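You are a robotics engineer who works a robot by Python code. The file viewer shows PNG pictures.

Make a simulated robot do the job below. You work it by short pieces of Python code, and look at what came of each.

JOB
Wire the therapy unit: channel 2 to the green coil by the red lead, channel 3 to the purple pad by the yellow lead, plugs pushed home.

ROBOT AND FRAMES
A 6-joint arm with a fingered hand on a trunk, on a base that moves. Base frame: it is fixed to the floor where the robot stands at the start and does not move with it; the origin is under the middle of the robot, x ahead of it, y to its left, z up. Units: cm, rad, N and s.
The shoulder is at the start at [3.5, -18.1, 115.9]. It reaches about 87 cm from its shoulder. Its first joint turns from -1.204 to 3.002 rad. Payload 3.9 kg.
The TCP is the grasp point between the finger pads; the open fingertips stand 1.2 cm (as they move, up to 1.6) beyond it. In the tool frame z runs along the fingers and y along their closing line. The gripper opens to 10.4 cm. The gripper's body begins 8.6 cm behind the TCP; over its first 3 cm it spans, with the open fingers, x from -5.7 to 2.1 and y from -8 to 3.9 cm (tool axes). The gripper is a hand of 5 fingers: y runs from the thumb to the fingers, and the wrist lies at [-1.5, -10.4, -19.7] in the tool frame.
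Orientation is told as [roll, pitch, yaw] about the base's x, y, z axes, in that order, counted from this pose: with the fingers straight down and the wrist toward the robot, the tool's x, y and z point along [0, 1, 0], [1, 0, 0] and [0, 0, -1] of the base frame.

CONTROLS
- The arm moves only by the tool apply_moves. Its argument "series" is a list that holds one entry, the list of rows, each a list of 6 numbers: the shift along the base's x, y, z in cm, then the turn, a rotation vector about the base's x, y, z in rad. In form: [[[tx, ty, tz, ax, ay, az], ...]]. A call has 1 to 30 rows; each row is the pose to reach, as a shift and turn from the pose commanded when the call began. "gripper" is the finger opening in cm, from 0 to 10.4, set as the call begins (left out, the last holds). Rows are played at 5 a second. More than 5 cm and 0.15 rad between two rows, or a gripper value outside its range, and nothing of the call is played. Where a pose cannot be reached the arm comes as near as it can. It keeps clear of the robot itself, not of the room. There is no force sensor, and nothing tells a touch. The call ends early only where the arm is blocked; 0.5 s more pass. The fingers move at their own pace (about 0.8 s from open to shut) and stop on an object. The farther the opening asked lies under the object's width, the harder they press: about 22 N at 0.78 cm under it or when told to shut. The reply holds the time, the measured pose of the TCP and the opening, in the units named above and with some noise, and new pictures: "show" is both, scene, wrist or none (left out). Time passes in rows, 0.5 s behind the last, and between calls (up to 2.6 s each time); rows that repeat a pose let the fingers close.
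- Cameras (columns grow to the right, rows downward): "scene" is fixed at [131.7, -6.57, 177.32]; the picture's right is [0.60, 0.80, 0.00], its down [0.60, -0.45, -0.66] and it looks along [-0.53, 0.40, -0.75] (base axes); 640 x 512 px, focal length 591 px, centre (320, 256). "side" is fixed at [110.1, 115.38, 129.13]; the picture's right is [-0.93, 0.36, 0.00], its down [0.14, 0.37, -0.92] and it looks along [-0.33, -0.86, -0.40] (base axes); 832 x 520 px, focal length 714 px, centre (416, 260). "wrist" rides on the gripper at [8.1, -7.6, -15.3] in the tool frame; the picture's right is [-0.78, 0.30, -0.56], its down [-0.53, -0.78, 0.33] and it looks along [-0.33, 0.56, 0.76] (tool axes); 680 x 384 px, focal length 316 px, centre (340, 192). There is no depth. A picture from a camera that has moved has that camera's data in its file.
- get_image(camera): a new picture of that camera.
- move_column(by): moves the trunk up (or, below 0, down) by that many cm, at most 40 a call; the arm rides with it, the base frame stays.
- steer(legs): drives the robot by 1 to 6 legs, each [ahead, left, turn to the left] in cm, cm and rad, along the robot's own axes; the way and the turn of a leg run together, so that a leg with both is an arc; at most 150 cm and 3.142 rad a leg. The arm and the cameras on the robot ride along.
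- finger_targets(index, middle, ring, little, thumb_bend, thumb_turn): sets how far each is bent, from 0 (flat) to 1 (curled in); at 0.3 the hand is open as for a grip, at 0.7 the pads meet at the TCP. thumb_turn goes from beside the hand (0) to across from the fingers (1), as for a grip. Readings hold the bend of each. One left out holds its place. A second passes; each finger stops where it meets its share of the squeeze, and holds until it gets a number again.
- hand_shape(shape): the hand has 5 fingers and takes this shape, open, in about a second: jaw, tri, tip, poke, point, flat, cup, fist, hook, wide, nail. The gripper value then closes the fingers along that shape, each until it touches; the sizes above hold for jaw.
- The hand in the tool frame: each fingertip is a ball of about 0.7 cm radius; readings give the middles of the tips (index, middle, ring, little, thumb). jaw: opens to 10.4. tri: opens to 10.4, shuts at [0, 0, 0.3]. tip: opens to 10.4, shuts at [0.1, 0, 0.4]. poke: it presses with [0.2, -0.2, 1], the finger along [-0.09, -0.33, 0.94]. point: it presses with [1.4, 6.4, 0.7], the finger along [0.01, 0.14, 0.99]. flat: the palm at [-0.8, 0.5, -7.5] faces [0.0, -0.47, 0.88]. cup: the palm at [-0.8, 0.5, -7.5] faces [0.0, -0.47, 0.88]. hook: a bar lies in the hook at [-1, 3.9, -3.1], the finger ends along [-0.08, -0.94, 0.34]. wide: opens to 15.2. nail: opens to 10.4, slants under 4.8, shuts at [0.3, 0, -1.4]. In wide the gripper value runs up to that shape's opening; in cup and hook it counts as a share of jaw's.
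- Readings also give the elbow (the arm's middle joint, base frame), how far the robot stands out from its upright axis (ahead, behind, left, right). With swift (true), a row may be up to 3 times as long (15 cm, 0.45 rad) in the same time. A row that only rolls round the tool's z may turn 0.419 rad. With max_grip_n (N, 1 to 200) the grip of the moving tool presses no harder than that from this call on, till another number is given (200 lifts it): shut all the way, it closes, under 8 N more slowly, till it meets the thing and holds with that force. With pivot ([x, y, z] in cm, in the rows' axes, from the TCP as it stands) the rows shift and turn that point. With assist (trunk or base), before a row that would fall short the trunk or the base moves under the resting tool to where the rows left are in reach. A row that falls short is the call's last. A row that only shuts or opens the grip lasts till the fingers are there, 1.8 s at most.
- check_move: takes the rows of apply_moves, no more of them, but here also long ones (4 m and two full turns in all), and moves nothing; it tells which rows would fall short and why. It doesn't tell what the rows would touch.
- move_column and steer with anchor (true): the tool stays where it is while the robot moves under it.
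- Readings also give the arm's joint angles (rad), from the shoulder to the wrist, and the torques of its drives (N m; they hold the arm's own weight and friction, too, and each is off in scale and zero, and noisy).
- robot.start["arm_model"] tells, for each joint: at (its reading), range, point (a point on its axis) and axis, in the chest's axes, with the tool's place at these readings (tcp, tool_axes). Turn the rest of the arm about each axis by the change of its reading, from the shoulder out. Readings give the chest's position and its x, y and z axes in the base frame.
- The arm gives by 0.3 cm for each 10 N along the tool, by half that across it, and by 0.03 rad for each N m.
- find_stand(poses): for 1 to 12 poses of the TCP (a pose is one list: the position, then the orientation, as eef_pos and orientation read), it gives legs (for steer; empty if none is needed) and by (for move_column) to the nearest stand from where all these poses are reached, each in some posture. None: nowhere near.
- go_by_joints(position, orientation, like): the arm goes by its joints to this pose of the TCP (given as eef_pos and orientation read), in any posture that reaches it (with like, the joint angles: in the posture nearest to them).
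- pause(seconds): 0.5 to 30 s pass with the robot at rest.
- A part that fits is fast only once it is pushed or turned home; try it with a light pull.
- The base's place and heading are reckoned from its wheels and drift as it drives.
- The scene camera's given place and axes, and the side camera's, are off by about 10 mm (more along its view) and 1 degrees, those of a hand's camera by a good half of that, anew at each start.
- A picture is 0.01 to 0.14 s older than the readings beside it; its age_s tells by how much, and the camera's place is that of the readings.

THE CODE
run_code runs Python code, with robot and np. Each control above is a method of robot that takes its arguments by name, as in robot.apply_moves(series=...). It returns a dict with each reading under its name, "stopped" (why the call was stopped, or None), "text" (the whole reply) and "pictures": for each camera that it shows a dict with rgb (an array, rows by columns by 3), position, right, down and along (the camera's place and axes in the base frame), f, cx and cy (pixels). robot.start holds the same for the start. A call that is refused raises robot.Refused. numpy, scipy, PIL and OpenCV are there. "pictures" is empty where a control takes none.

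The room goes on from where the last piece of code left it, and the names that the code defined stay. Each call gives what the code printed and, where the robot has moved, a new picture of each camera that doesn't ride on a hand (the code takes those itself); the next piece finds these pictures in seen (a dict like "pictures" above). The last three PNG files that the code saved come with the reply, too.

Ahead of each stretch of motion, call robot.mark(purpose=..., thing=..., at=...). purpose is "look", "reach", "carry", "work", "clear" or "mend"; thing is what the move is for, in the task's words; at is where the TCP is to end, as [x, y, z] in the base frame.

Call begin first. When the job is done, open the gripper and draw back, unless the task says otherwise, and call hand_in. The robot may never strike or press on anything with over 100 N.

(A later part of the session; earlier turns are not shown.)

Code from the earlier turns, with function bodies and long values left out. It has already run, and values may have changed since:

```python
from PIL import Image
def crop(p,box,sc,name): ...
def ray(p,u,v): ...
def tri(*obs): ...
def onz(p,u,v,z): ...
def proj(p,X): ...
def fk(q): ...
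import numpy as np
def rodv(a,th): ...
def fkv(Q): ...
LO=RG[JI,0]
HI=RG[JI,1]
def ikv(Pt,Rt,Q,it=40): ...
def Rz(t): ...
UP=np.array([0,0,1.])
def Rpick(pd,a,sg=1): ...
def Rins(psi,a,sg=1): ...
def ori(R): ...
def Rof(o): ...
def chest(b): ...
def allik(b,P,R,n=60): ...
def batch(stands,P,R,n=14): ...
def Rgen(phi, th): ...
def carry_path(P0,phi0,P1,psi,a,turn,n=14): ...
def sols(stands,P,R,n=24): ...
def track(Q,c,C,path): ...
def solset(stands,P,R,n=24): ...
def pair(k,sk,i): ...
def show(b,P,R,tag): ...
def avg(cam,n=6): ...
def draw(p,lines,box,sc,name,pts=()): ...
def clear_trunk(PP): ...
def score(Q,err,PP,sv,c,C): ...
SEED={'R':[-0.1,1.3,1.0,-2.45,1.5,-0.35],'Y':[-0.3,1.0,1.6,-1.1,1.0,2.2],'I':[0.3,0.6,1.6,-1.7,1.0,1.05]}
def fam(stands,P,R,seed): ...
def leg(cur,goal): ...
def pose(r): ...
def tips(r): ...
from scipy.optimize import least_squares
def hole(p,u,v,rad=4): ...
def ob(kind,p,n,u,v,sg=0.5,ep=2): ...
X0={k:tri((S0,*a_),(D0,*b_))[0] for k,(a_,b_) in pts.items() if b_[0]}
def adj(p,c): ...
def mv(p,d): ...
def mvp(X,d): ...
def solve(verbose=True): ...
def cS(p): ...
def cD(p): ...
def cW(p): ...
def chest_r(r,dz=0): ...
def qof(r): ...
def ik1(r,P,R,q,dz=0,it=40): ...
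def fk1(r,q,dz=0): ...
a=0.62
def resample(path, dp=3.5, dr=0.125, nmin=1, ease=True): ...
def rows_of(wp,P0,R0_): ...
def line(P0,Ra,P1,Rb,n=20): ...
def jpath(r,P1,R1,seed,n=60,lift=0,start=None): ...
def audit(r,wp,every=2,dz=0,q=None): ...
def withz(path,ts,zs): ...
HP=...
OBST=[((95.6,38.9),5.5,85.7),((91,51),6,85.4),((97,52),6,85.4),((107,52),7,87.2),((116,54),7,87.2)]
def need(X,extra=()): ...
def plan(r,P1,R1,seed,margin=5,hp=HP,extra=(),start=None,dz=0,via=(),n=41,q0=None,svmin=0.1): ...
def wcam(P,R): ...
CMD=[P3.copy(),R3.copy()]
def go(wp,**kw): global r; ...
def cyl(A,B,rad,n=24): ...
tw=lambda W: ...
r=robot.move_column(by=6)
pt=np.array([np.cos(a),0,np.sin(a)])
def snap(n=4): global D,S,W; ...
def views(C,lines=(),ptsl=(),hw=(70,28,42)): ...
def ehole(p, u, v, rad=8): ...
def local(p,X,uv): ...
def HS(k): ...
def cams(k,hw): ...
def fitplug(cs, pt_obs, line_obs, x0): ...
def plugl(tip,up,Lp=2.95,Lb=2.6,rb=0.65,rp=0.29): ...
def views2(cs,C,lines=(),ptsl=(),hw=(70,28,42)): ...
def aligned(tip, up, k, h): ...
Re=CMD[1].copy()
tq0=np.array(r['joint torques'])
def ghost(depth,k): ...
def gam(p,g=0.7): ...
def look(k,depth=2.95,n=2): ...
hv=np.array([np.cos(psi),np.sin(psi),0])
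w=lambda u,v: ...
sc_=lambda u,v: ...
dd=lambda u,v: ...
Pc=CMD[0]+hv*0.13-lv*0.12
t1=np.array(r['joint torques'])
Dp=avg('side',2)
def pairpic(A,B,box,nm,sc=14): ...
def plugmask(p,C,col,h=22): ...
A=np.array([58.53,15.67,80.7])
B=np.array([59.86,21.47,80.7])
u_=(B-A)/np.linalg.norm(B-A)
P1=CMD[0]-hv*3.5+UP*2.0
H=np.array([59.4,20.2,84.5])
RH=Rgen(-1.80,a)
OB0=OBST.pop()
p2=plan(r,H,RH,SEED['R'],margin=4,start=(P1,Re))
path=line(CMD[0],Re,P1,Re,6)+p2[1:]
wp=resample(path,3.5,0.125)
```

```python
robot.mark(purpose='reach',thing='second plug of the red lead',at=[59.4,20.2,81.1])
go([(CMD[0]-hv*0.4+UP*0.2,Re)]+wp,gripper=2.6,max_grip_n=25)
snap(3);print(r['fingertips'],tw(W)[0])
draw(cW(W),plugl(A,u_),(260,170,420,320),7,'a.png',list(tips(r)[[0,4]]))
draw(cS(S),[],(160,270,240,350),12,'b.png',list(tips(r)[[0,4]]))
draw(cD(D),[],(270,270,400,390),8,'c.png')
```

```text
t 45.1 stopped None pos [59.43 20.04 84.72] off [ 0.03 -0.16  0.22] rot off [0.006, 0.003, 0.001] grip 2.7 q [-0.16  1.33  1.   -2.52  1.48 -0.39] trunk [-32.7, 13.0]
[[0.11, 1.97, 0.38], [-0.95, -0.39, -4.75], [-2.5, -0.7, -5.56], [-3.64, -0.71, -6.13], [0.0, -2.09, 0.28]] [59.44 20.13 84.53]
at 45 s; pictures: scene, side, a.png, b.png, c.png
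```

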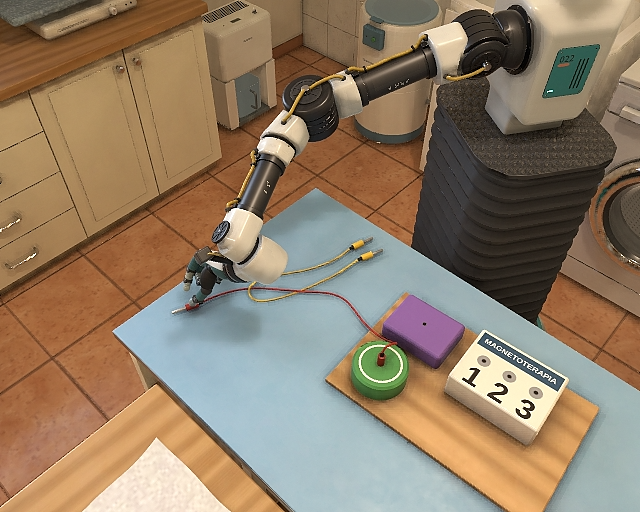

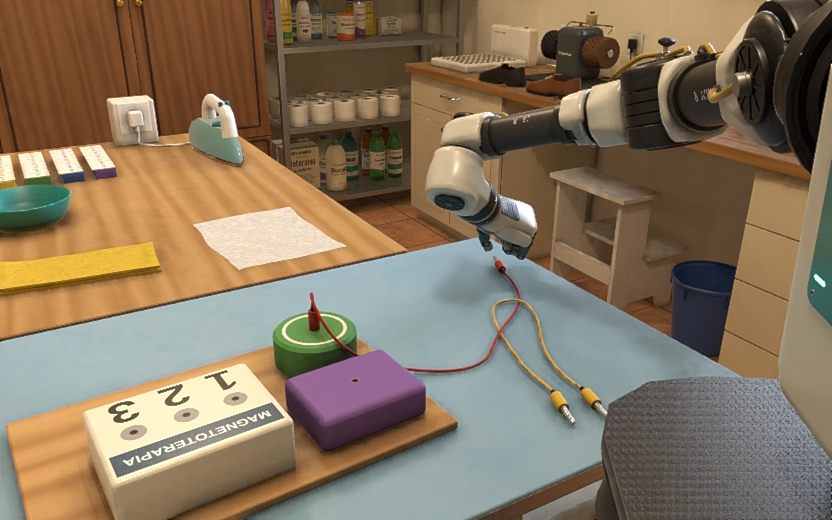

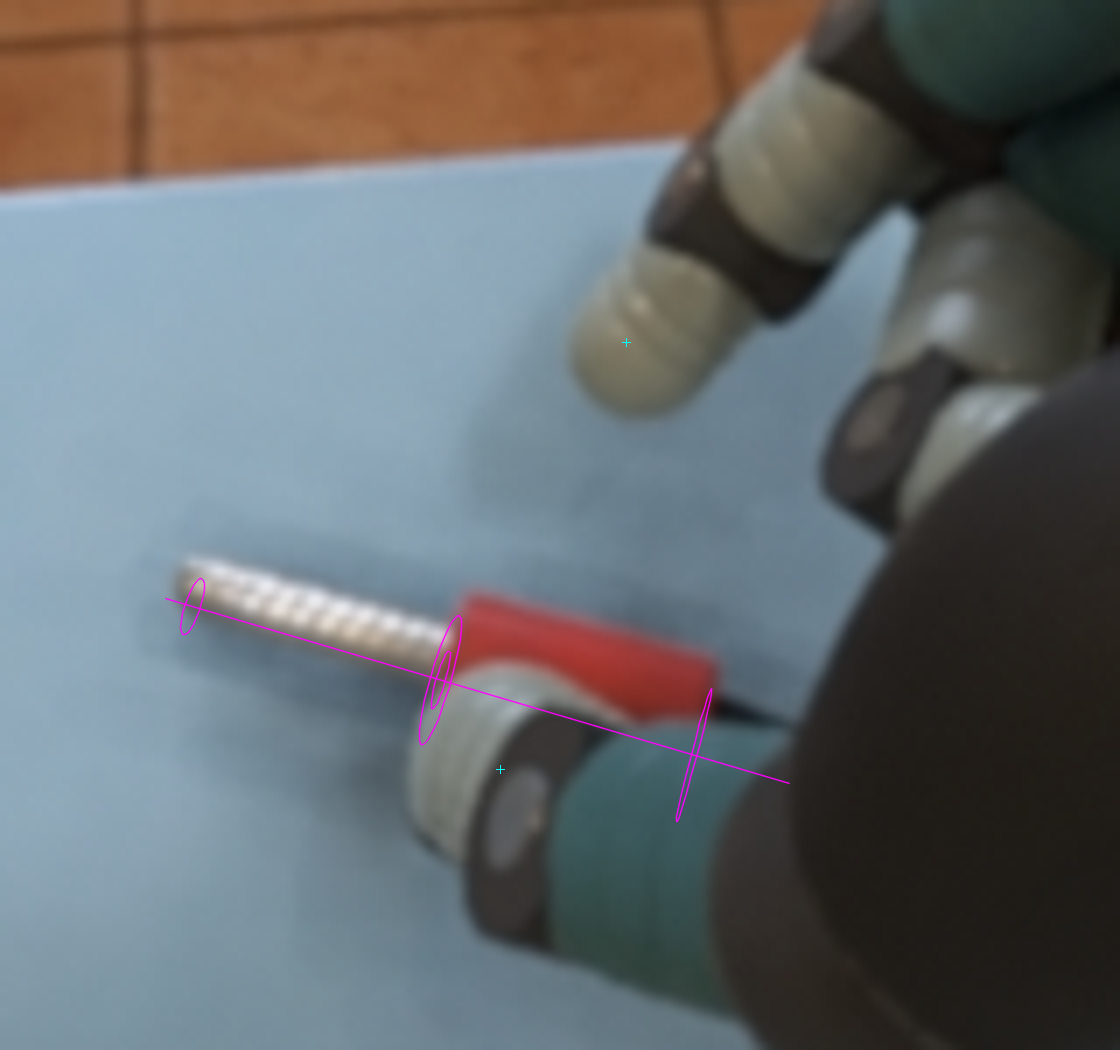

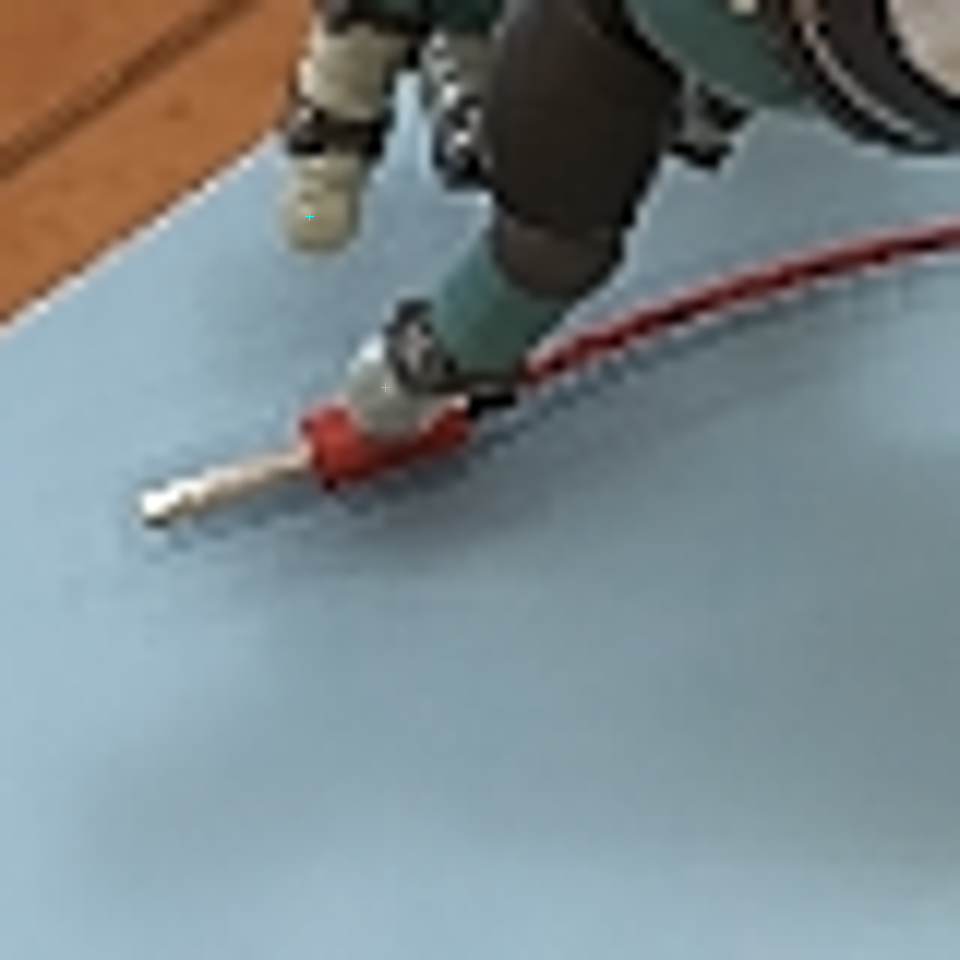

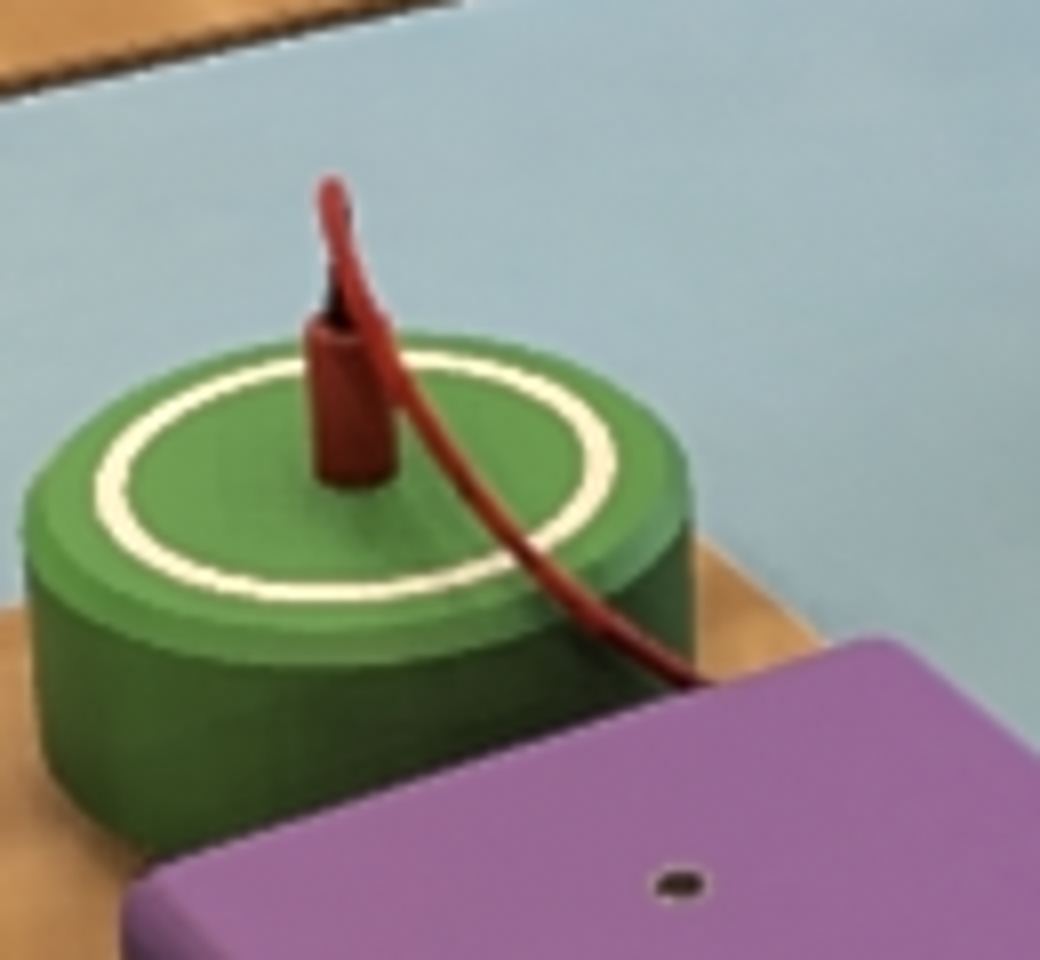

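```python
Wc=cW(W)
A=onz(Wc,260+200/7,170+584/7,80.72);B=onz(Wc,260+452/7,170+652/7,80.72);print(A,B,np.arctan2(*(A-B)[1::-1]),np.linalg.norm(A-B))
E1=onz(Wc,260+473/7,170+591/7,81.0);E2=onz(Wc,260+718/7,170+656/7,81.0);print(np.arctan2(*(E1-E2)[1::-1]))
phi=-1.775;pd=np.array([np.cos(phi),np.sin(phi),0])
G=B-pd*1.5;RG_=Rgen(phi,a);PG=G-RG_@np.array([0.05,-0.05,0.35]);PG[2]=81.0
off=tw(W)[0]-CMD[0];print('PG',PG,'off',off);PG=PG-off*[1,1,0]
robot.mark(purpose='reach',thing='second plug of the red lead',at=PG.tolist())
go([(PG+[0,0,z],RG_) for z in (2.4,1.2,0.5,0.1,-0.05)])
snap(2);print(r['joint torques'],tips(r)[[0,4]])
draw(cW(W),[],(260,170,420,320),7,'a.png',list(tips(r)[[0,4]]))
```

```text
[58.36 16.   80.72] [58.9  18.63 80.72] -1.7730853027555324 2.683758058450266
-1.7734334447946112
PG [59.21 20.35 81.  ] off [ 0.04 -0.07  0.03]
t 46.3 stopped None pos [59.24 20.32 81.18] off [ 0.07 -0.1   0.23] rot off [0.006, 0.003, -0.008] grip 2.7 q [-0.1   1.24  0.96 -2.64  1.44 -0.41] trunk [-32.7, 13.0]
[3.82, 18.76, -1.04, 1.44, -0.27, 0.19, -0.03] [[57.25 20.43 80.94]
 [61.25 19.72 80.94]]
at 46 s; pictures: scene, side, a.png
```

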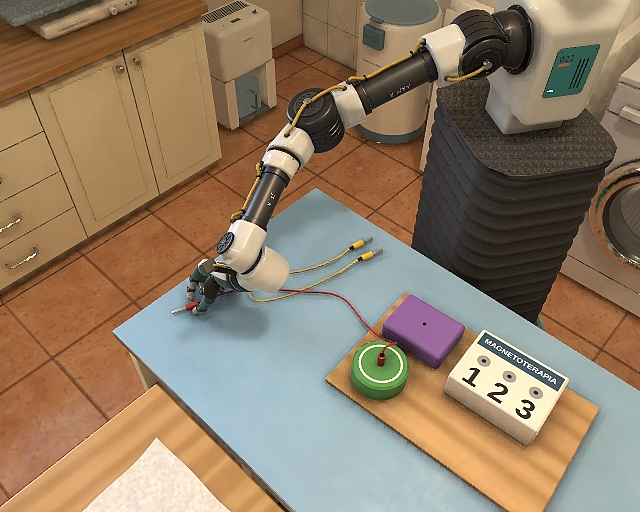

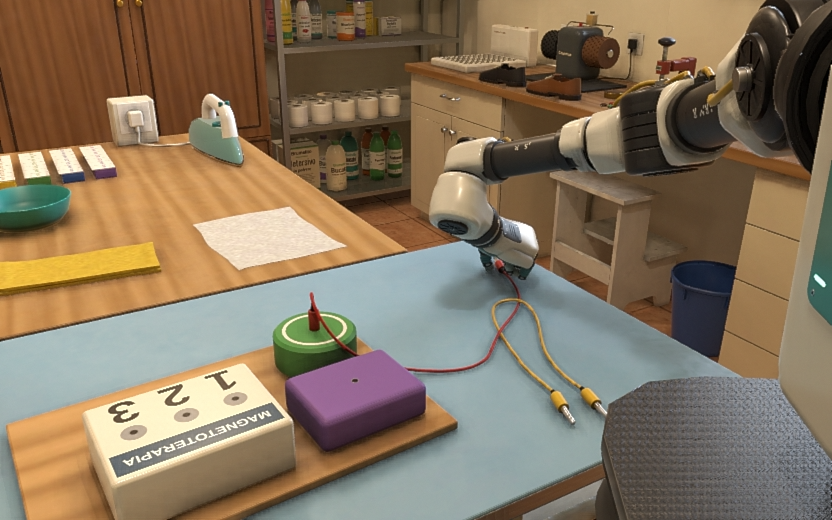

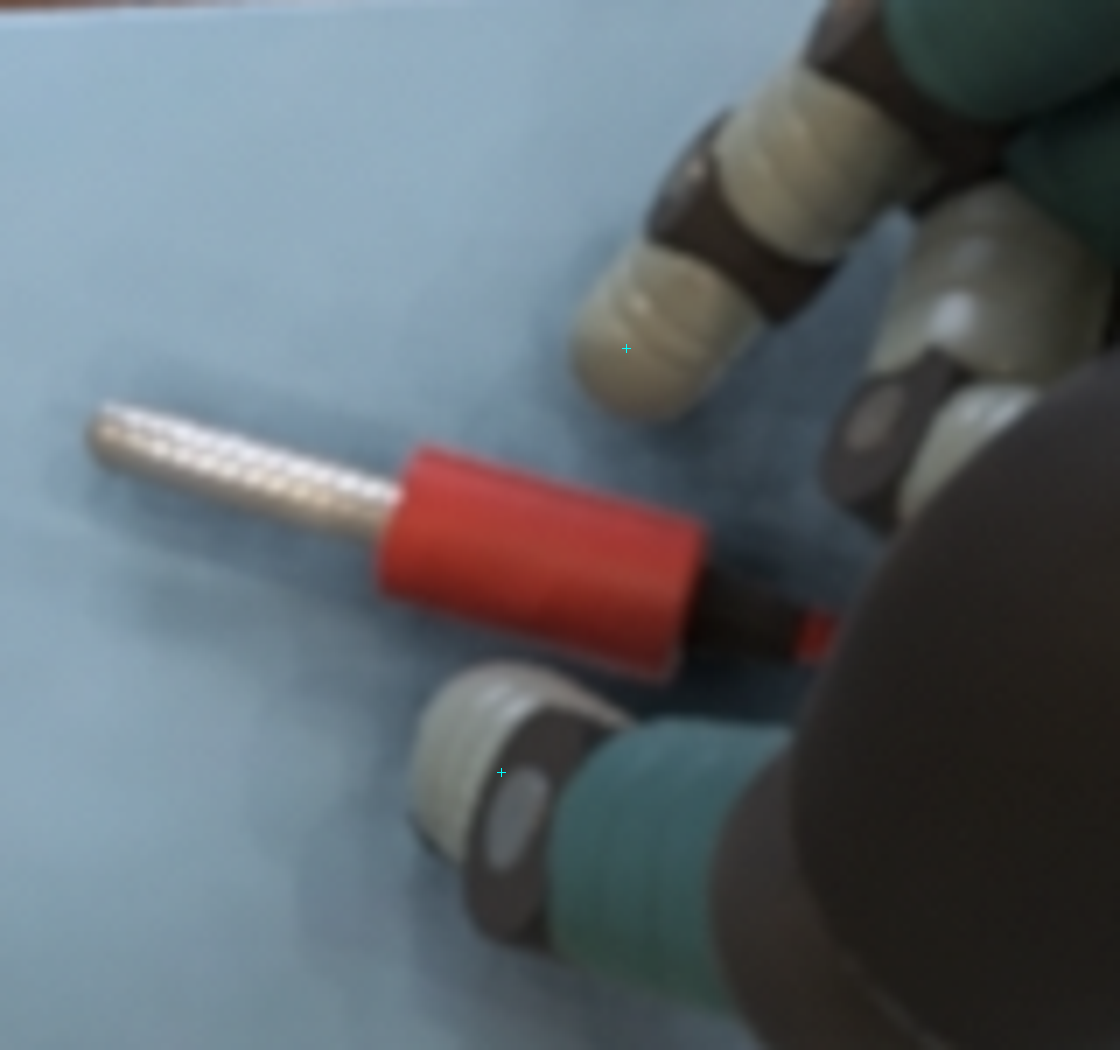

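```python
PG2=PG+[0,0,-0.15]
go([(PG2,RG_)]*2,gripper=0,max_grip_n=25)
robot.mark(purpose='carry',thing='second plug of the red lead to channel 2',at=(X0['c2']+[0,0,6]).tolist())
go([(PG2+[0,0,z],RG_) for z in (0.6,1.3,2.1,3.0,3.8)])
snap(2);print(r['fingertips'])
draw(cW(W),[],(260,170,420,320),7,'a.png',list(tips(r)[[0,4]]))
psi=-0.5;RI=Rins(psi,a);TIP=np.array([3.45,-0.17,2.95]);HPP=np.vstack([HP,TIP])
PH=X0['c2']+[0,0,1.5]-RI@TIP;print(PH)
path=plan(r,PH,RI,[0.2,0.7,1.6,-1.7,0.95,1.2],margin=4,hp=HPP,start=tuple(CMD),via=[(0.2,[59,32,91],1.0),(0.42,[69,44,94],1.0)]);wp=resample(path,3.0,0.11);audit(r,wp)
print([np.round(R@pt,2).tolist() for P,R in wp[::3]])
print(len(wp));print(robot.check_move(series=[rows_of(wp[:30],*CMD)])['text'])
```

```text
t 47.1 stopped None pos [59.22 20.32 81.16] off [ 0.05 -0.1   0.31] rot off [0.004, 0.003, -0.009] grip 0.83 q [-0.09  1.23  0.95 -2.64  1.44 -0.41] trunk [-32.7, 13.0]
t 48.5 stopped None pos [59.25 20.26 84.93] off [ 0.08 -0.16  0.28] rot off [0.006, 0.003, -0.008] grip 0.84 q [-0.23  1.37  1.03 -2.46  1.46 -0.36] trunk [-32.7, 13.0]
[[0.1, 0.92, 0.37], [-0.83, -0.32, -5.99], [-2.48, -0.62, -6.46], [-3.66, -0.54, -6.99], [0.06, -1.25, 0.36]]
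[111.23  54.94  93.23]
goal [ 0.13  0.76  1.72 -1.7   0.87  1.21] {'err': 0.0, 'lim': 0.79, 'sv': 0.3, 'trunk': 13.3, 'elb': [64.13, 59.82, 98.45]}
min clearance [2.95 4.38 4.74 5.01 6.48 8.71 8.07 7.73 7.34 4.16 1.51]
0 [59.03 20.87 84.86] q [-0.25  1.37  1.05 -2.47  1.46 -0.29] dq 0.06 err 0.00 sv 0.14 trunk 24.9 elbz 115 camz 102
2 [58.43 22.95 85.89] q [-0.32  1.39  1.15 -2.47  1.56 -0.02] dq 0.15 err 0.00 sv 0.13 trunk 25.2 elbz 116 camz 103
4 [58.12 25.48 87.23] q [-0.4   1.42  1.27 -2.47  1.66  0.3 ] dq 0.16 err 0.00 sv 0.12 trunk 25.7 elbz 116 camz 103
6 [58.51 28.21 88.6 ] q [-0.48  1.45  1.4  -2.47  1.74  0.62] dq 0.16 err 0.00 sv 0.11 trunk 26.1 elbz 117 camz 104
8 [59.79 31.2  89.74] q [-0.53  1.48  1.54 -2.48  1.81  0.95] dq 0.16 err 0.00 sv 0.10 trunk 26.5 elbz 118 camz 104
10 [61.96 34.49 90.45] q [-0.56  1.5   1.7  -2.48  1.85  1.26] dq 0.15 err 0.00 sv 0.10 trunk 25.7 elbz 118 camz 104
12 [64.97 38.07 90.82] q [-0.55  1.51  1.87 -2.46  1.86  1.53] dq 0.13 err 0.00 sv 0.09 trunk 21.2 elbz 119 camz 104
14 [68.8  41.73 91.3 ] q [-0.49  1.5   2.02 -2.43  1.86  1.73] dq 0.09 err 0.00 sv 0.09 trunk 17.3 elbz 119 camz 104
16 [73.63 44.93 92.38] q [-0.35  1.48  2.14 -2.36  1.85  1.82] dq 0.08 err 0.00 sv 0.10 trunk 15.5 elbz 118 camz 106
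18 [78.96 47.06 93.84] q [-0.18  1.43  2.19 -2.25  1.82  1.79] dq 0.08 err 0.00 sv 0.10 trunk 16.7 elbz 117 camz 108
20 [84.18 48.43 95.05] q [-0.04  1.39  2.18 -2.13  1.73  1.72] dq 0.06 err 0.00 sv 0.10 trunk 19.2 elbz 116 camz 110
22 [89.13 49.57 95.82] q [ 0.04  1.35  2.13 -2.03  1.6   1.66] dq 0.07 err 0.00 sv 0.10 trunk 21.5 elbz 115 camz 110
24 [93.84 50.7  96.27] q [ 0.09  1.3   2.08 -1.95  1.45  1.62] dq 0.08 err 0.00 sv 0.12 trunk 23.2 elbz 113 camz 109
26 [98.32 51.76 96.44] q [ 0.12  1.23  2.01 -1.88  1.3   1.56] dq 0.08 err 0.00 sv 0.14 trunk 22.6 elbz 111 camz 107
28 [102.58  52.72  96.19] q [ 0.12  1.12  1.93 -1.81  1.15  1.49] dq 0.07 err 0.00 sv 0.18 trunk 20.6 elbz 108 camz 105
30 [106.7   53.66  95.29] q [ 0.13  0.97  1.84 -1.76  1.01  1.38] dq 0.08 err 0.00 sv 0.25 trunk 17.7 elbz 104 camz 101
32 [110.4   54.68  93.68] q [ 0.13  0.8   1.74 -1.71  0.9   1.25] dq 0.08 err 0.00 sv 0.30 trunk 14.2 elbz 99 camz 97
33 [111.23  54.94  93.23] q [ 0.13  0.76  1.72 -1.7   0.87  1.21] dq 0.04 err 0.00 sv 0.30 trunk 13.3 elbz 98 camz 96
[[-0.23, -0.97, 0.03], [-0.42, -0.87, 0.25], [-0.54, -0.7, 0.48], [-0.63, -0.5, 0.6], [-0.77, -0.38, 0.52], [-0.89, -0.36, 0.26], [-0.9, -0.43, -0.05], [-0.81, -0.48, -0.35], [-0.64, -0.44, -0.63], [-0.43, -0.32, -0.84], [-0.19, -0.14, -0.97], [0.0, -0.0, -1.0]]
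34
every row is in reach
fingertips at the last pose, as now bent (base frame): [[105.3, 53.7, 95.4], [102.0, 55.6, 100.6], [102.7, 55.5, 102.3], [103.3, 55.6, 103.4], [104.4, 51.8, 96.1]]
at 49 s; pictures: scene, side, a.png
```

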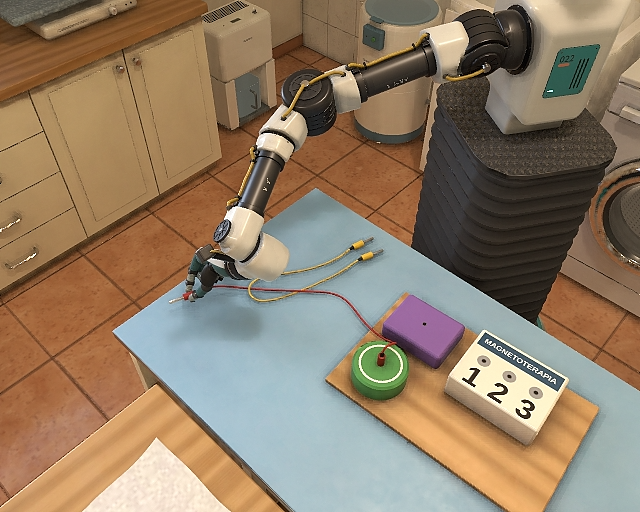

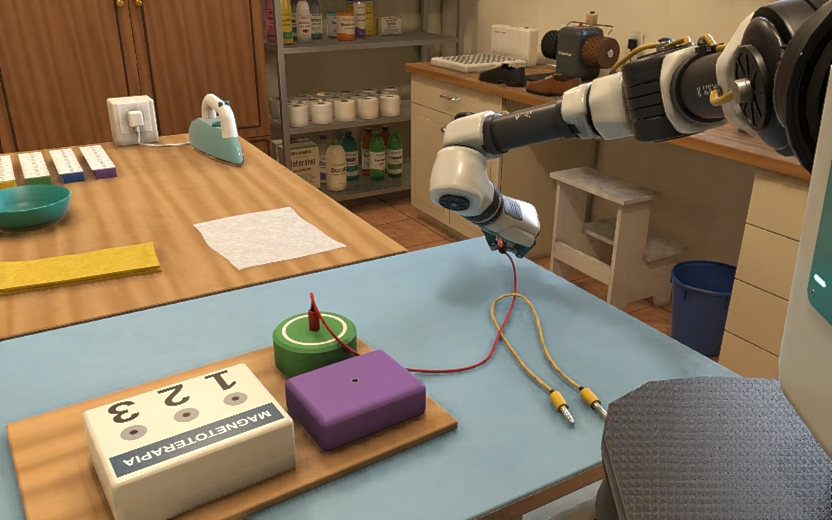

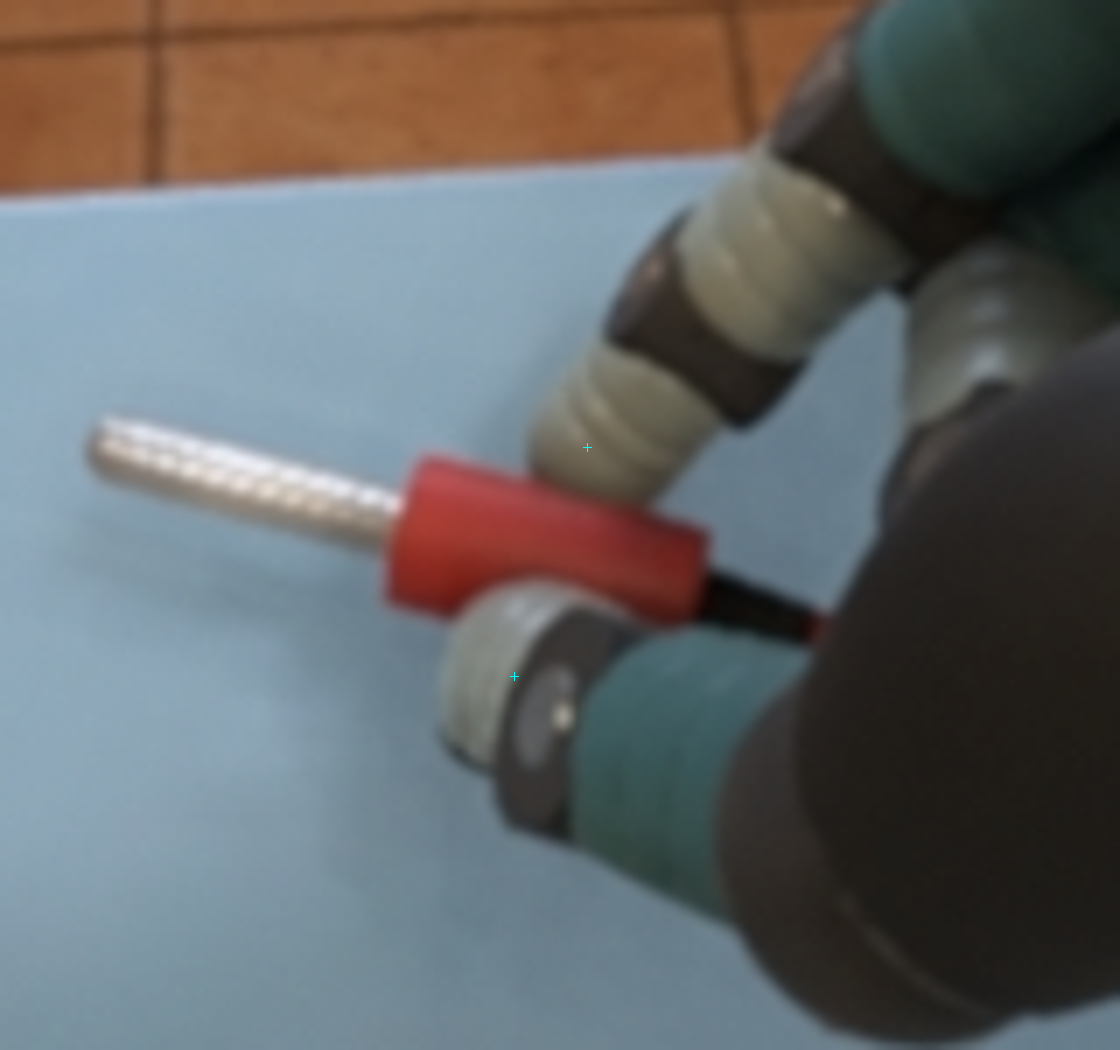

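```python
def cordside(wp,anc0,anc1,every=2):
    for i,(P,R) in enumerate(wp):
        if i%every and i!=len(wp)-1: continue
        t=np.clip((P[0]-75)/(111-75),0,1);an=np.array(anc0)+(np.array(anc1)-anc0)*t
        c=(an-P)/np.linalg.norm(an-P)-0.5*UP;c/=np.linalg.norm(c);ct=R.T@c
        print(i,P,'pin',R@pt,'cord past pin (deg) %.0f'%np.degrees(np.arctan2(ct@[np.sin(a),0,-np.cos(a)],ct@pt)),'side y %.2f'%ct[1])
for via in ([],[(0.5,[84,44,93],0.5)]):
    path=plan(r,PH,RI,[0.2,0.7,1.6,-1.7,0.95,1.2],margin=4,hp=HPP,start=tuple(CMD),via=via);wp=resample(path,3.0,0.11);print(len(wp))
    cordside(wp,[63,34,80],[81,39,80])
```

```text
goal [ 0.13  0.76  1.72 -1.7   0.87  1.21] {'err': 0.0, 'lim': 0.79, 'sv': 0.3, 'trunk': 13.3, 'elb': [64.13, 59.82, 98.45]}
min clearance [2.95 5.01 6.28 7.   7.78 7.39 4.98 4.13 7.04 4.24 1.51]
27
0 [60.17 20.81 85.08] pin [-0.22 -0.98  0.01] cord past pin (deg) -138 side y 0.02
2 [64.54 23.   86.87] pin [-0.3  -0.95  0.05] cord past pin (deg) -131 side y 0.37
4 [69.22 26.04 88.4 ] pin [-0.38 -0.92  0.07] cord past pin (deg) -117 side y 0.68
6 [73.92 29.24 89.51] pin [-0.46 -0.88  0.05] cord past pin (deg) -90 side y 0.85
8 [78.62 32.47 90.51] pin [-0.53 -0.84 -0.02] cord past pin (deg) -56 side y 0.89
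10 [83.19 35.83 91.68] pin [-0.58 -0.8  -0.13] cord past pin (deg) -26 side y 0.85
12 [87.52 39.31 93.12] pin [-0.6  -0.75 -0.27] cord past pin (deg) -9 side y 0.74
14 [91.59 42.58 94.57] pin [-0.58 -0.69 -0.44] cord past pin (deg) 1 side y 0.59
16 [95.5  45.44 95.73] pin [-0.52 -0.61 -0.6 ] cord past pin (deg) 8 side y 0.41
18 [99.27 47.89 96.4 ] pin [-0.42 -0.52 -0.75] cord past pin (deg) 14 side y 0.20
20 [102.88  50.01  96.45] pin [-0.31 -0.4  -0.86] cord past pin (deg) 19 side y -0.03
22 [106.29  51.94  95.77] pin [-0.19 -0.25 -0.95] cord past pin (deg) 23 side y -0.26
24 [109.45  53.8   94.33] pin [-0.07 -0.1  -0.99] cord past pin (deg) 28 side y -0.49
26 [111.23  54.94  93.23] pin [ 0. -0. -1.] cord past pin (deg) 31 side y -0.61
goal [ 0.13  0.76  1.72 -1.7   0.87  1.21] {'err': 0.0, 'lim': 0.79, 'sv': 0.3, 'trunk': 13.3, 'elb': [64.13, 59.82, 98.45]}
min clearance [2.95 5.18 6.85 7.87 8.7  8.89 6.56 6.65 5.58 4.17 1.51]
26
0 [60.08 21.03 85.08] pin [-0.23 -0.97 -0.01] cord past pin (deg) -137 side y 0.02
2 [63.97 24.09 86.96] pin [-0.33 -0.94 -0.05] cord past pin (deg) -123 side y 0.32
4 [68.11 27.92 88.64] pin [-0.42 -0.9  -0.1 ] cord past pin (deg) -98 side y 0.57
6 [72.23 31.94 89.83] pin [-0.49 -0.85 -0.18] cord past pin (deg) -67 side y 0.65
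8 [76.42 35.98 90.76] pin [-0.55 -0.79 -0.28] cord past pin (deg) -42 side y 0.60
10 [80.71 39.89 91.69] pin [-0.57 -0.72 -0.4 ] cord past pin (deg) -26 side y 0.50
12 [85.26 43.42 92.87] pin [-0.57 -0.63 -0.53] cord past pin (deg) -13 side y 0.39
14 [90.11 46.28 94.27] pin [-0.53 -0.54 -0.65] cord past pin (deg) -3 side y 0.28
16 [94.9  48.48 95.52] pin [-0.46 -0.46 -0.76] cord past pin (deg) 6 side y 0.16
18 [99.49 50.32 96.34] pin [-0.36 -0.37 -0.85] cord past pin (deg) 14 side y 0.02
20 [103.75  51.91  96.4 ] pin [-0.25 -0.27 -0.93] cord past pin (deg) 21 side y -0.17
22 [107.57  53.33  95.4 ] pin [-0.13 -0.14 -0.98] cord past pin (deg) 26 side y -0.38
24 [110.6   54.63  93.67] pin [-0.02 -0.03 -1.  ] cord past pin (deg) 30 side y -0.57
25 [111.23  54.94  93.23] pin [-0. -0. -1.] cord past pin (deg) 31 side y -0.61
at 49 s; pictures: none, as the robot has not moved
```

```python
import inspect
def plan(r,P1,R1,seed,margin=5,hp=HP,extra=(),start=None,dz=0,via=(),n=41,q0=None,svmin=0.1,cb=None,wr=5):
    P0,Ra=start or pose(r);c,C=chest_r(r,dz)
    q0,_=ik1(r,P0,Ra,qof(r) if q0 is None else q0,dz);q1,info=ik1(r,P1,R1,seed,dz);print('goal',q1,{k:np.round(v,2).tolist() for k,v in info.items()})
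    t=np.linspace(0,1,n);M=np.sin(np.pi*t[:,None]*np.arange(1,5))
    def ev(x):
        Q=q0+(q1-q0)*t[:,None]+M@x.reshape(4,6);p,R,PP,A=fkv(Q)
        J=np.concatenate([np.cross(A,p[:,None]-PP)/30,A],2)
        return Q,p@C.T+c,C@R,PP,np.linalg.svd(J,compute_uv=False)[:,-1]
    def clr(p,R):
        X=p[:,None]+np.einsum('nij,kj->nki',R,hp);return X[...,2]-need(X,extra)
    Q,p,R,PP,sv=ev(np.zeros(24));c0=clr(p,R);m0=c0[0].min();m1=c0[-1].min()
    mg=np.minimum(margin,np.minimum(m0+t*30,m1+(1-t)*30))
    lm=np.minimum(0.15,np.minimum(np.minimum(Q[0]-LO,HI-Q[0])+t[:,None]*1.5,np.minimum(Q[-1]-LO,HI-Q[-1])+(1-t[:,None])*1.5))
    sm=np.minimum(svmin,np.minimum(sv[0]+t*.3,sv[-1]+(1-t)*.3))
    def res(x):
        Q,p,R,PP,sv=ev(x);el=PP[:,2]@C.T+c
        out=[np.diff(Q,axis=0).ravel()*6,np.diff(p,axis=0).ravel()*0.5,np.diff(p,2,axis=0).ravel()*2,np.diff(R,axis=0).ravel()*wr,
             np.maximum(mg[:,None]-clr(p,R),0).ravel()*2,np.maximum(lm-np.minimum(Q-LO,HI-Q),0).ravel()*40,np.maximum(sm-sv,0)*60,
             np.maximum(3-clear_trunk(PP),0)*1.5,np.maximum(need(el,extra)+9-el[:,2],0)]
        for tv,Pv,w in via: out.append((p[int(tv*(n-1))]-Pv)*w)
        if cb: out.append(cb(t,p,R))
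        return np.concatenate(out)
    x=least_squares(res,np.zeros(24),max_nfev=80).x
    Q,p,R,PP,sv=ev(x);print('min clearance',clr(p,R).min(1)[::4])
    return list(zip(p,R))
def cb_thumb(t,p,R):
    tt=np.clip((p[:,0]-75)/36,0,1)[:,None];an=np.array([63,34,80])+np.array([18,5,0])*tt
    c=(an-p)/np.linalg.norm(an-p,axis=1,keepdims=True)-0.5*UP;c/=np.linalg.norm(c,axis=1,keepdims=True);ct=np.einsum('nji,nj->ni',R,c)
    past=np.arctan2(ct@[np.sin(a),0,-np.cos(a)],ct@pt);past=np.where(past>2.5,past-2*np.pi,past)
    return np.maximum(np.minimum((past+0.8)*1.0,ct[:,1]+0.3),0)*15
path=plan(r,PH,RI,[0.2,0.7,1.6,-1.7,0.95,1.2],margin=4,hp=HPP,start=tuple(CMD),cb=cb_thumb,via=[(0.5,[80,44,93],0.15)]);wp=resample(path,3.1,0.115);print(len(wp))
cordside(wp,[63,34,80],[81,39,80]);audit(r,wp,3)
print(robot.check_move(series=[rows_of(wp[:30],*CMD)])['text'])
```

```text
goal [ 0.13  0.76  1.72 -1.7   0.87  1.21] {'err': 0.0, 'lim': 0.79, 'sv': 0.3, 'trunk': 13.3, 'elb': [64.13, 59.82, 98.45]}
min clearance [2.95 4.97 6.41 7.09 7.85 9.4  6.92 6.7  6.83 4.12 1.51]
28
0 [59.66 20.92 84.97] pin [-0.24 -0.97  0.01] cord past pin (deg) -138 side y 0.01
2 [61.9  23.39 86.47] pin [-0.41 -0.91  0.02] cord past pin (deg) -131 side y 0.29
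4 [64.45 26.54 87.98] pin [-0.59 -0.8   0.01] cord past pin (deg) -114 side y 0.54
6 [67.01 29.78 89.04] pin [-0.75 -0.66 -0.02] cord past pin (deg) -88 side y 0.63
8 [69.52 33.02 89.68] pin [-0.87 -0.5  -0.07] cord past pin (deg) -64 side y 0.55
10 [72.06 36.3  90.15] pin [-0.94 -0.3  -0.14] cord past pin (deg) -50 side y 0.34
12 [74.92 39.71 90.79] pin [-0.97 -0.09 -0.22] cord past pin (deg) -45 side y 0.08
14 [78.83 43.36 92.02] pin [-0.94  0.12 -0.31] cord past pin (deg) -46 side y -0.16
16 [83.94 46.34 93.69] pin [-0.87  0.21 -0.44] cord past pin (deg) -41 side y -0.30
18 [89.54 48.48 95.05] pin [-0.77  0.19 -0.61] cord past pin (deg) -29 side y -0.36
20 [95.01 50.17 95.95] pin [-0.62  0.12 -0.77] cord past pin (deg) -14 side y -0.39
22 [100.22  51.65  96.35] pin [-0.44  0.05 -0.9 ] cord past pin (deg) 1 side y -0.41
24 [105.47  53.05  95.83] pin [-0.23  0.01 -0.97] cord past pin (deg) 16 side y -0.48
26 [110.22  54.54  93.82] pin [-0.04  0.   -1.  ] cord past pin (deg) 28 side y -0.58
27 [111.23  54.94  93.23] pin [ 0. -0. -1.] cord past pin (deg) 31 side y -0.61
0 [59.66 20.92 84.97] q [-0.23  1.37  1.04 -2.45  1.47 -0.32] dq 0.04 err 0.00 sv 0.14 trunk 24.9 elbz 115 camz 102
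3 [63.17 24.94 87.26] q [-0.2   1.41  1.15 -2.28  1.65  0.  ] dq 0.12 err 0.00 sv 0.12 trunk 25.5 elbz 116 camz 105
6 [67.01 29.78 89.04] q [-0.15  1.42  1.24 -2.09  1.79  0.38] dq 0.13 err 0.00 sv 0.10 trunk 25.8 elbz 117 camz 108
9 [70.77 34.65 89.91] q [-0.1   1.41  1.3  -1.9   1.85  0.75] dq 0.12 err 0.00 sv 0.10 trunk 25.6 elbz 116 camz 109
12 [74.92 39.71 90.79] q [-0.05  1.37  1.35 -1.69  1.86  1.11] dq 0.12 err 0.00 sv 0.10 trunk 25.1 elbz 115 camz 110
15 [81.3  45.   92.86] q [ 0.01  1.34  1.43 -1.47  1.79  1.44] dq 0.09 err 0.00 sv 0.10 trunk 24.5 elbz 114 camz 111
18 [89.54 48.48 95.05] q [ 0.08  1.3   1.57 -1.38  1.58  1.52] dq 0.08 err 0.00 sv 0.11 trunk 23.8 elbz 113 camz 111
21 [97.62 50.92 96.22] q [ 0.13  1.2   1.69 -1.43  1.34  1.46] dq 0.08 err 0.00 sv 0.14 trunk 22.2 elbz 110 camz 108
24 [105.47  53.05  95.83] q [ 0.14  1.01  1.75 -1.55  1.08  1.34] dq 0.09 err 0.00 sv 0.23 trunk 18.4 elbz 105 camz 102
27 [111.23  54.94  93.23] q [ 0.13  0.76  1.72 -1.7   0.87  1.21] dq 0.05 err 0.00 sv 0.30 trunk 13.3 elbz 98 camz 96
every row is in reach
fingertips at the last pose, as now bent (base frame): [[112.0, 55.5, 93.1], [107.4, 56.7, 97.5], [107.7, 56.1, 99.2], [107.9, 56.0, 100.5], [110.9, 53.6, 93.1]]
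at 49 s; pictures: scene, side
```

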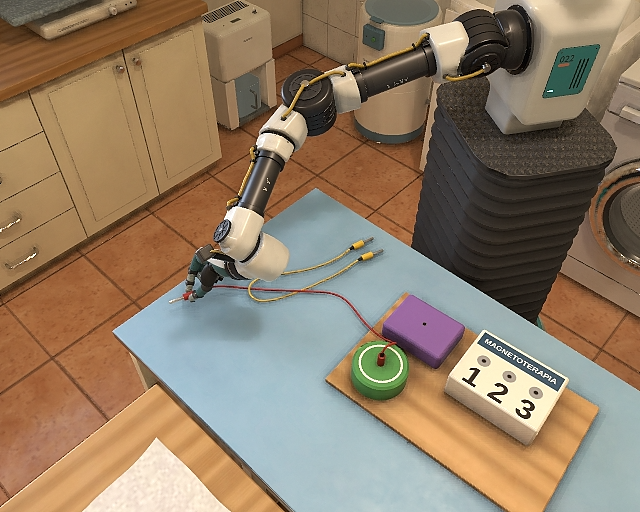

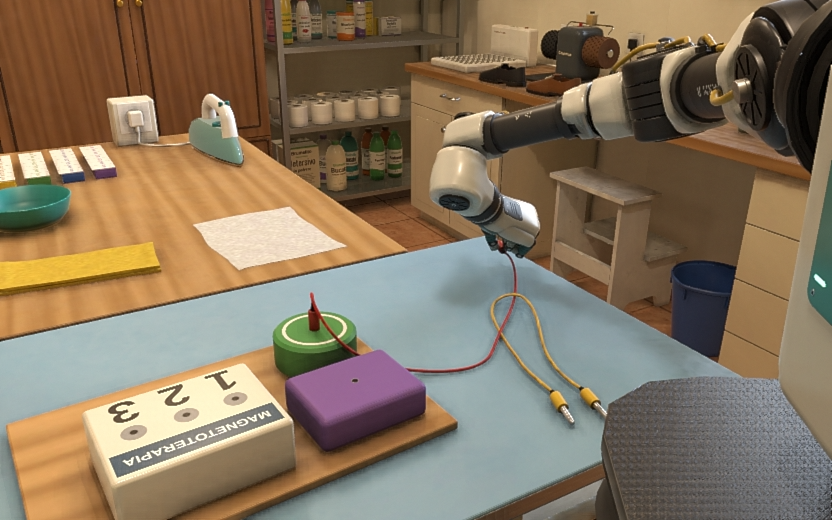

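```python
WP=wp
go(WP[:19])
snap(2);print(r['fingertips'])
draw(cS(S),[],(240,200,480,400),5,'a.png');draw(cD(D),[],(260,180,620,440),3,'b.png');draw(gam(cW(W)),[],(0,0,680,384),2,'c.png')
```

```text
t 52.9 stopped None pos [89.61 48.56 95.45] off [0.07 0.08 0.4 ] rot off [0.006, -0.002, 0.0] grip 0.83 q [ 0.08  1.31  1.58 -1.36  1.57  1.53] trunk [-32.7, 13.0]
[[0.11, 1.02, 0.39], [-0.87, -0.19, -5.98], [-2.52, -0.46, -6.57], [-3.75, -0.51, -7.1], [0.19, -1.38, 0.32]]
at 53 s; pictures: scene, side, a.png, b.png, c.png
```

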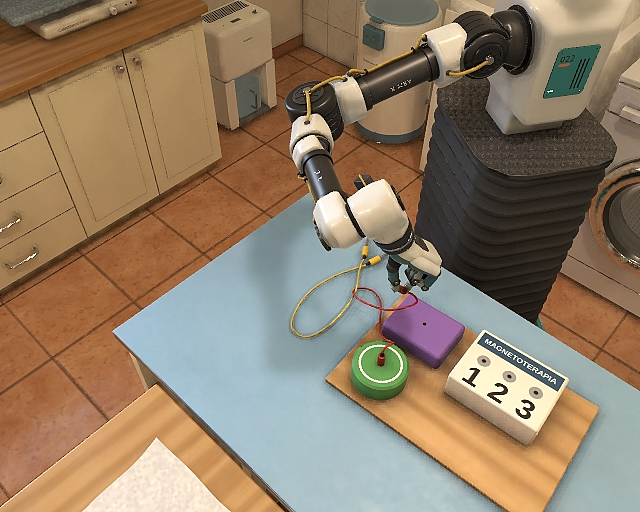

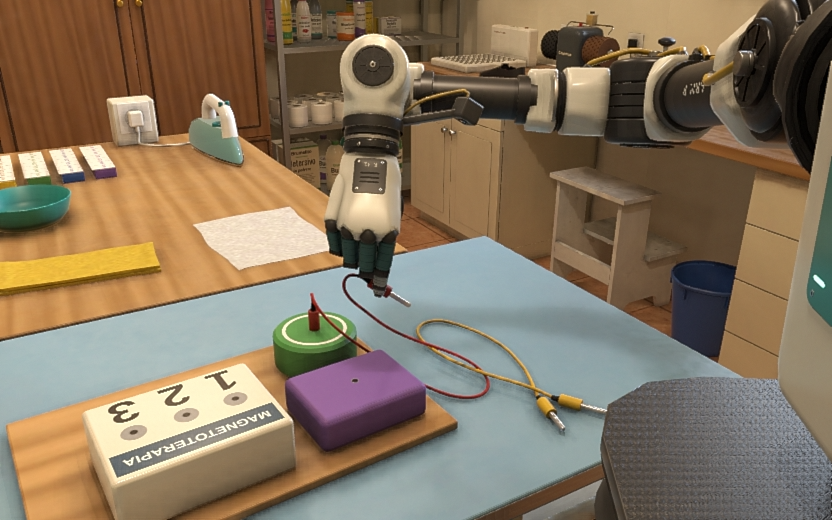

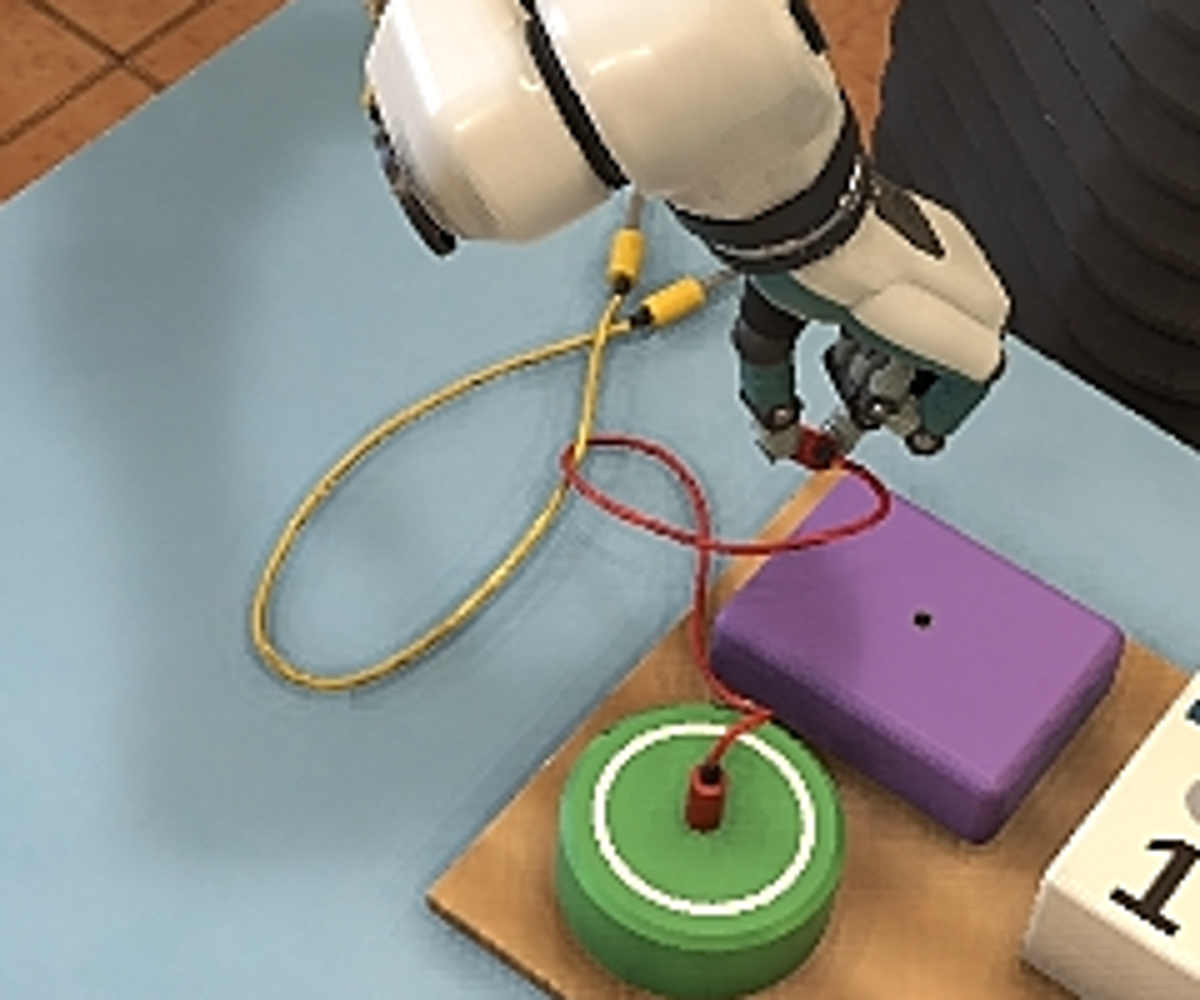

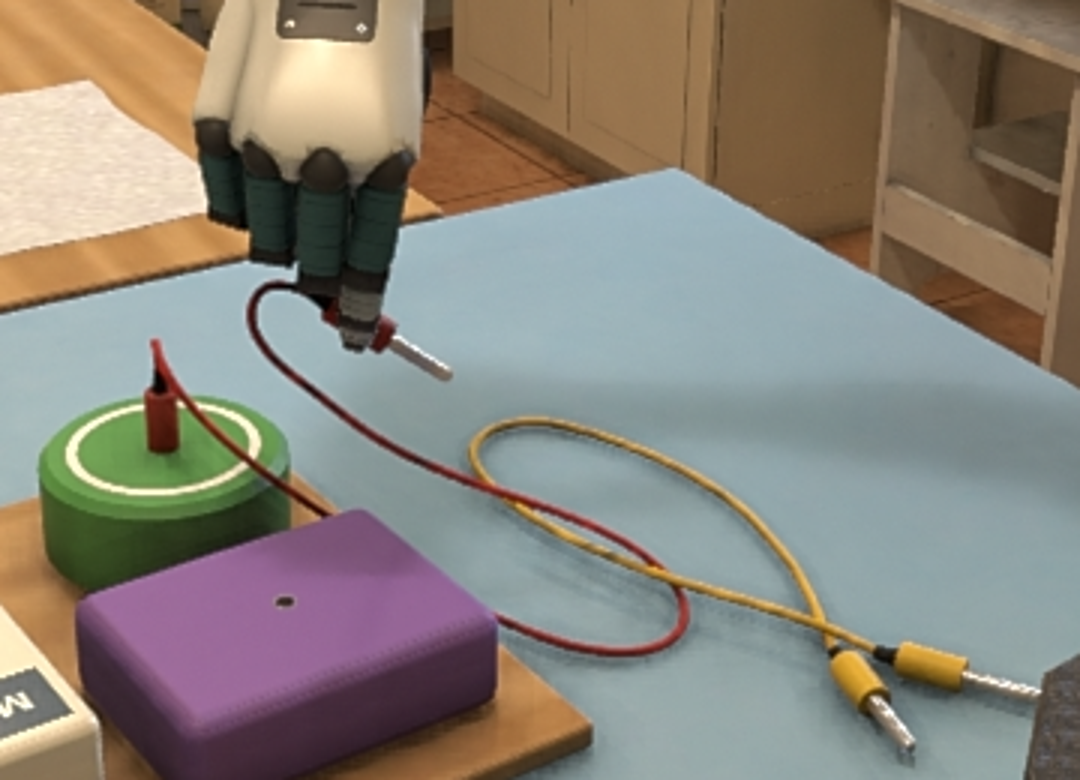

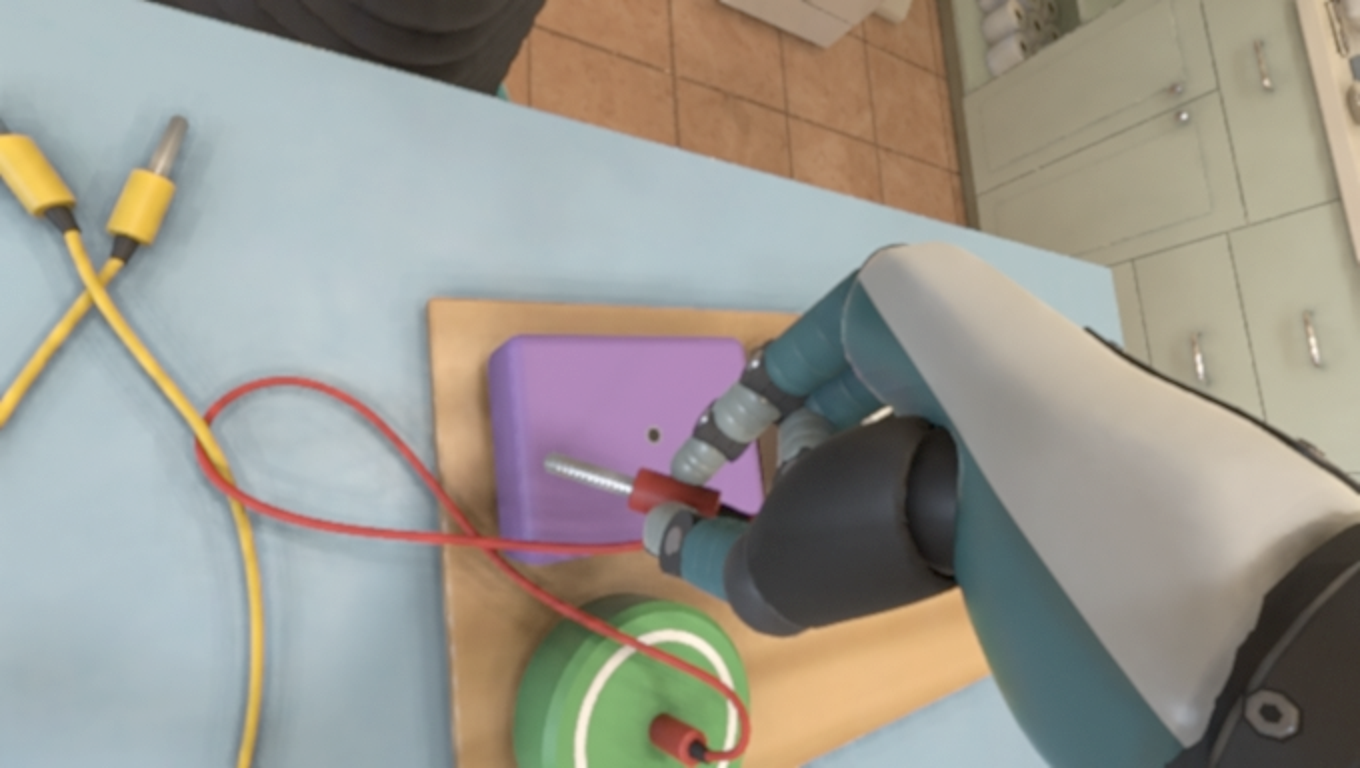

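```python
go(WP[19:])
snap(4);print(r['fingertips'],tw(W)[0])
hs,hd=HS('c2');cs=(gam(cW(W)),local(cS(S),X0['c2'],hs),local(cD(D),X0['c2'],hd))
views2(cs,X0['c2']+[0,0,3.5],(),[X0['c2']],(70,28,52))
```

```text
t 55.8 stopped None pos [111.53  54.93  93.48] off [ 0.3  -0.01  0.25] rot off [0.0, -0.002, 0.008] grip 0.79 q [ 0.13  0.76  1.72 -1.69  0.88  1.21] trunk [-32.7, 13.0]
[[0.16, 0.94, 0.4], [-0.87, -0.19, -5.98], [-2.52, -0.46, -6.57], [-3.75, -0.51, -7.1], [0.15, -1.24, 0.15]] [111.48  54.85  93.51]
w.png origin (231, 168) scale 6
s.png origin (486, 337) scale 15
d.png origin (129, 332) scale 8
at 56 s; pictures: scene, side, w.png, s.png, d.png
```

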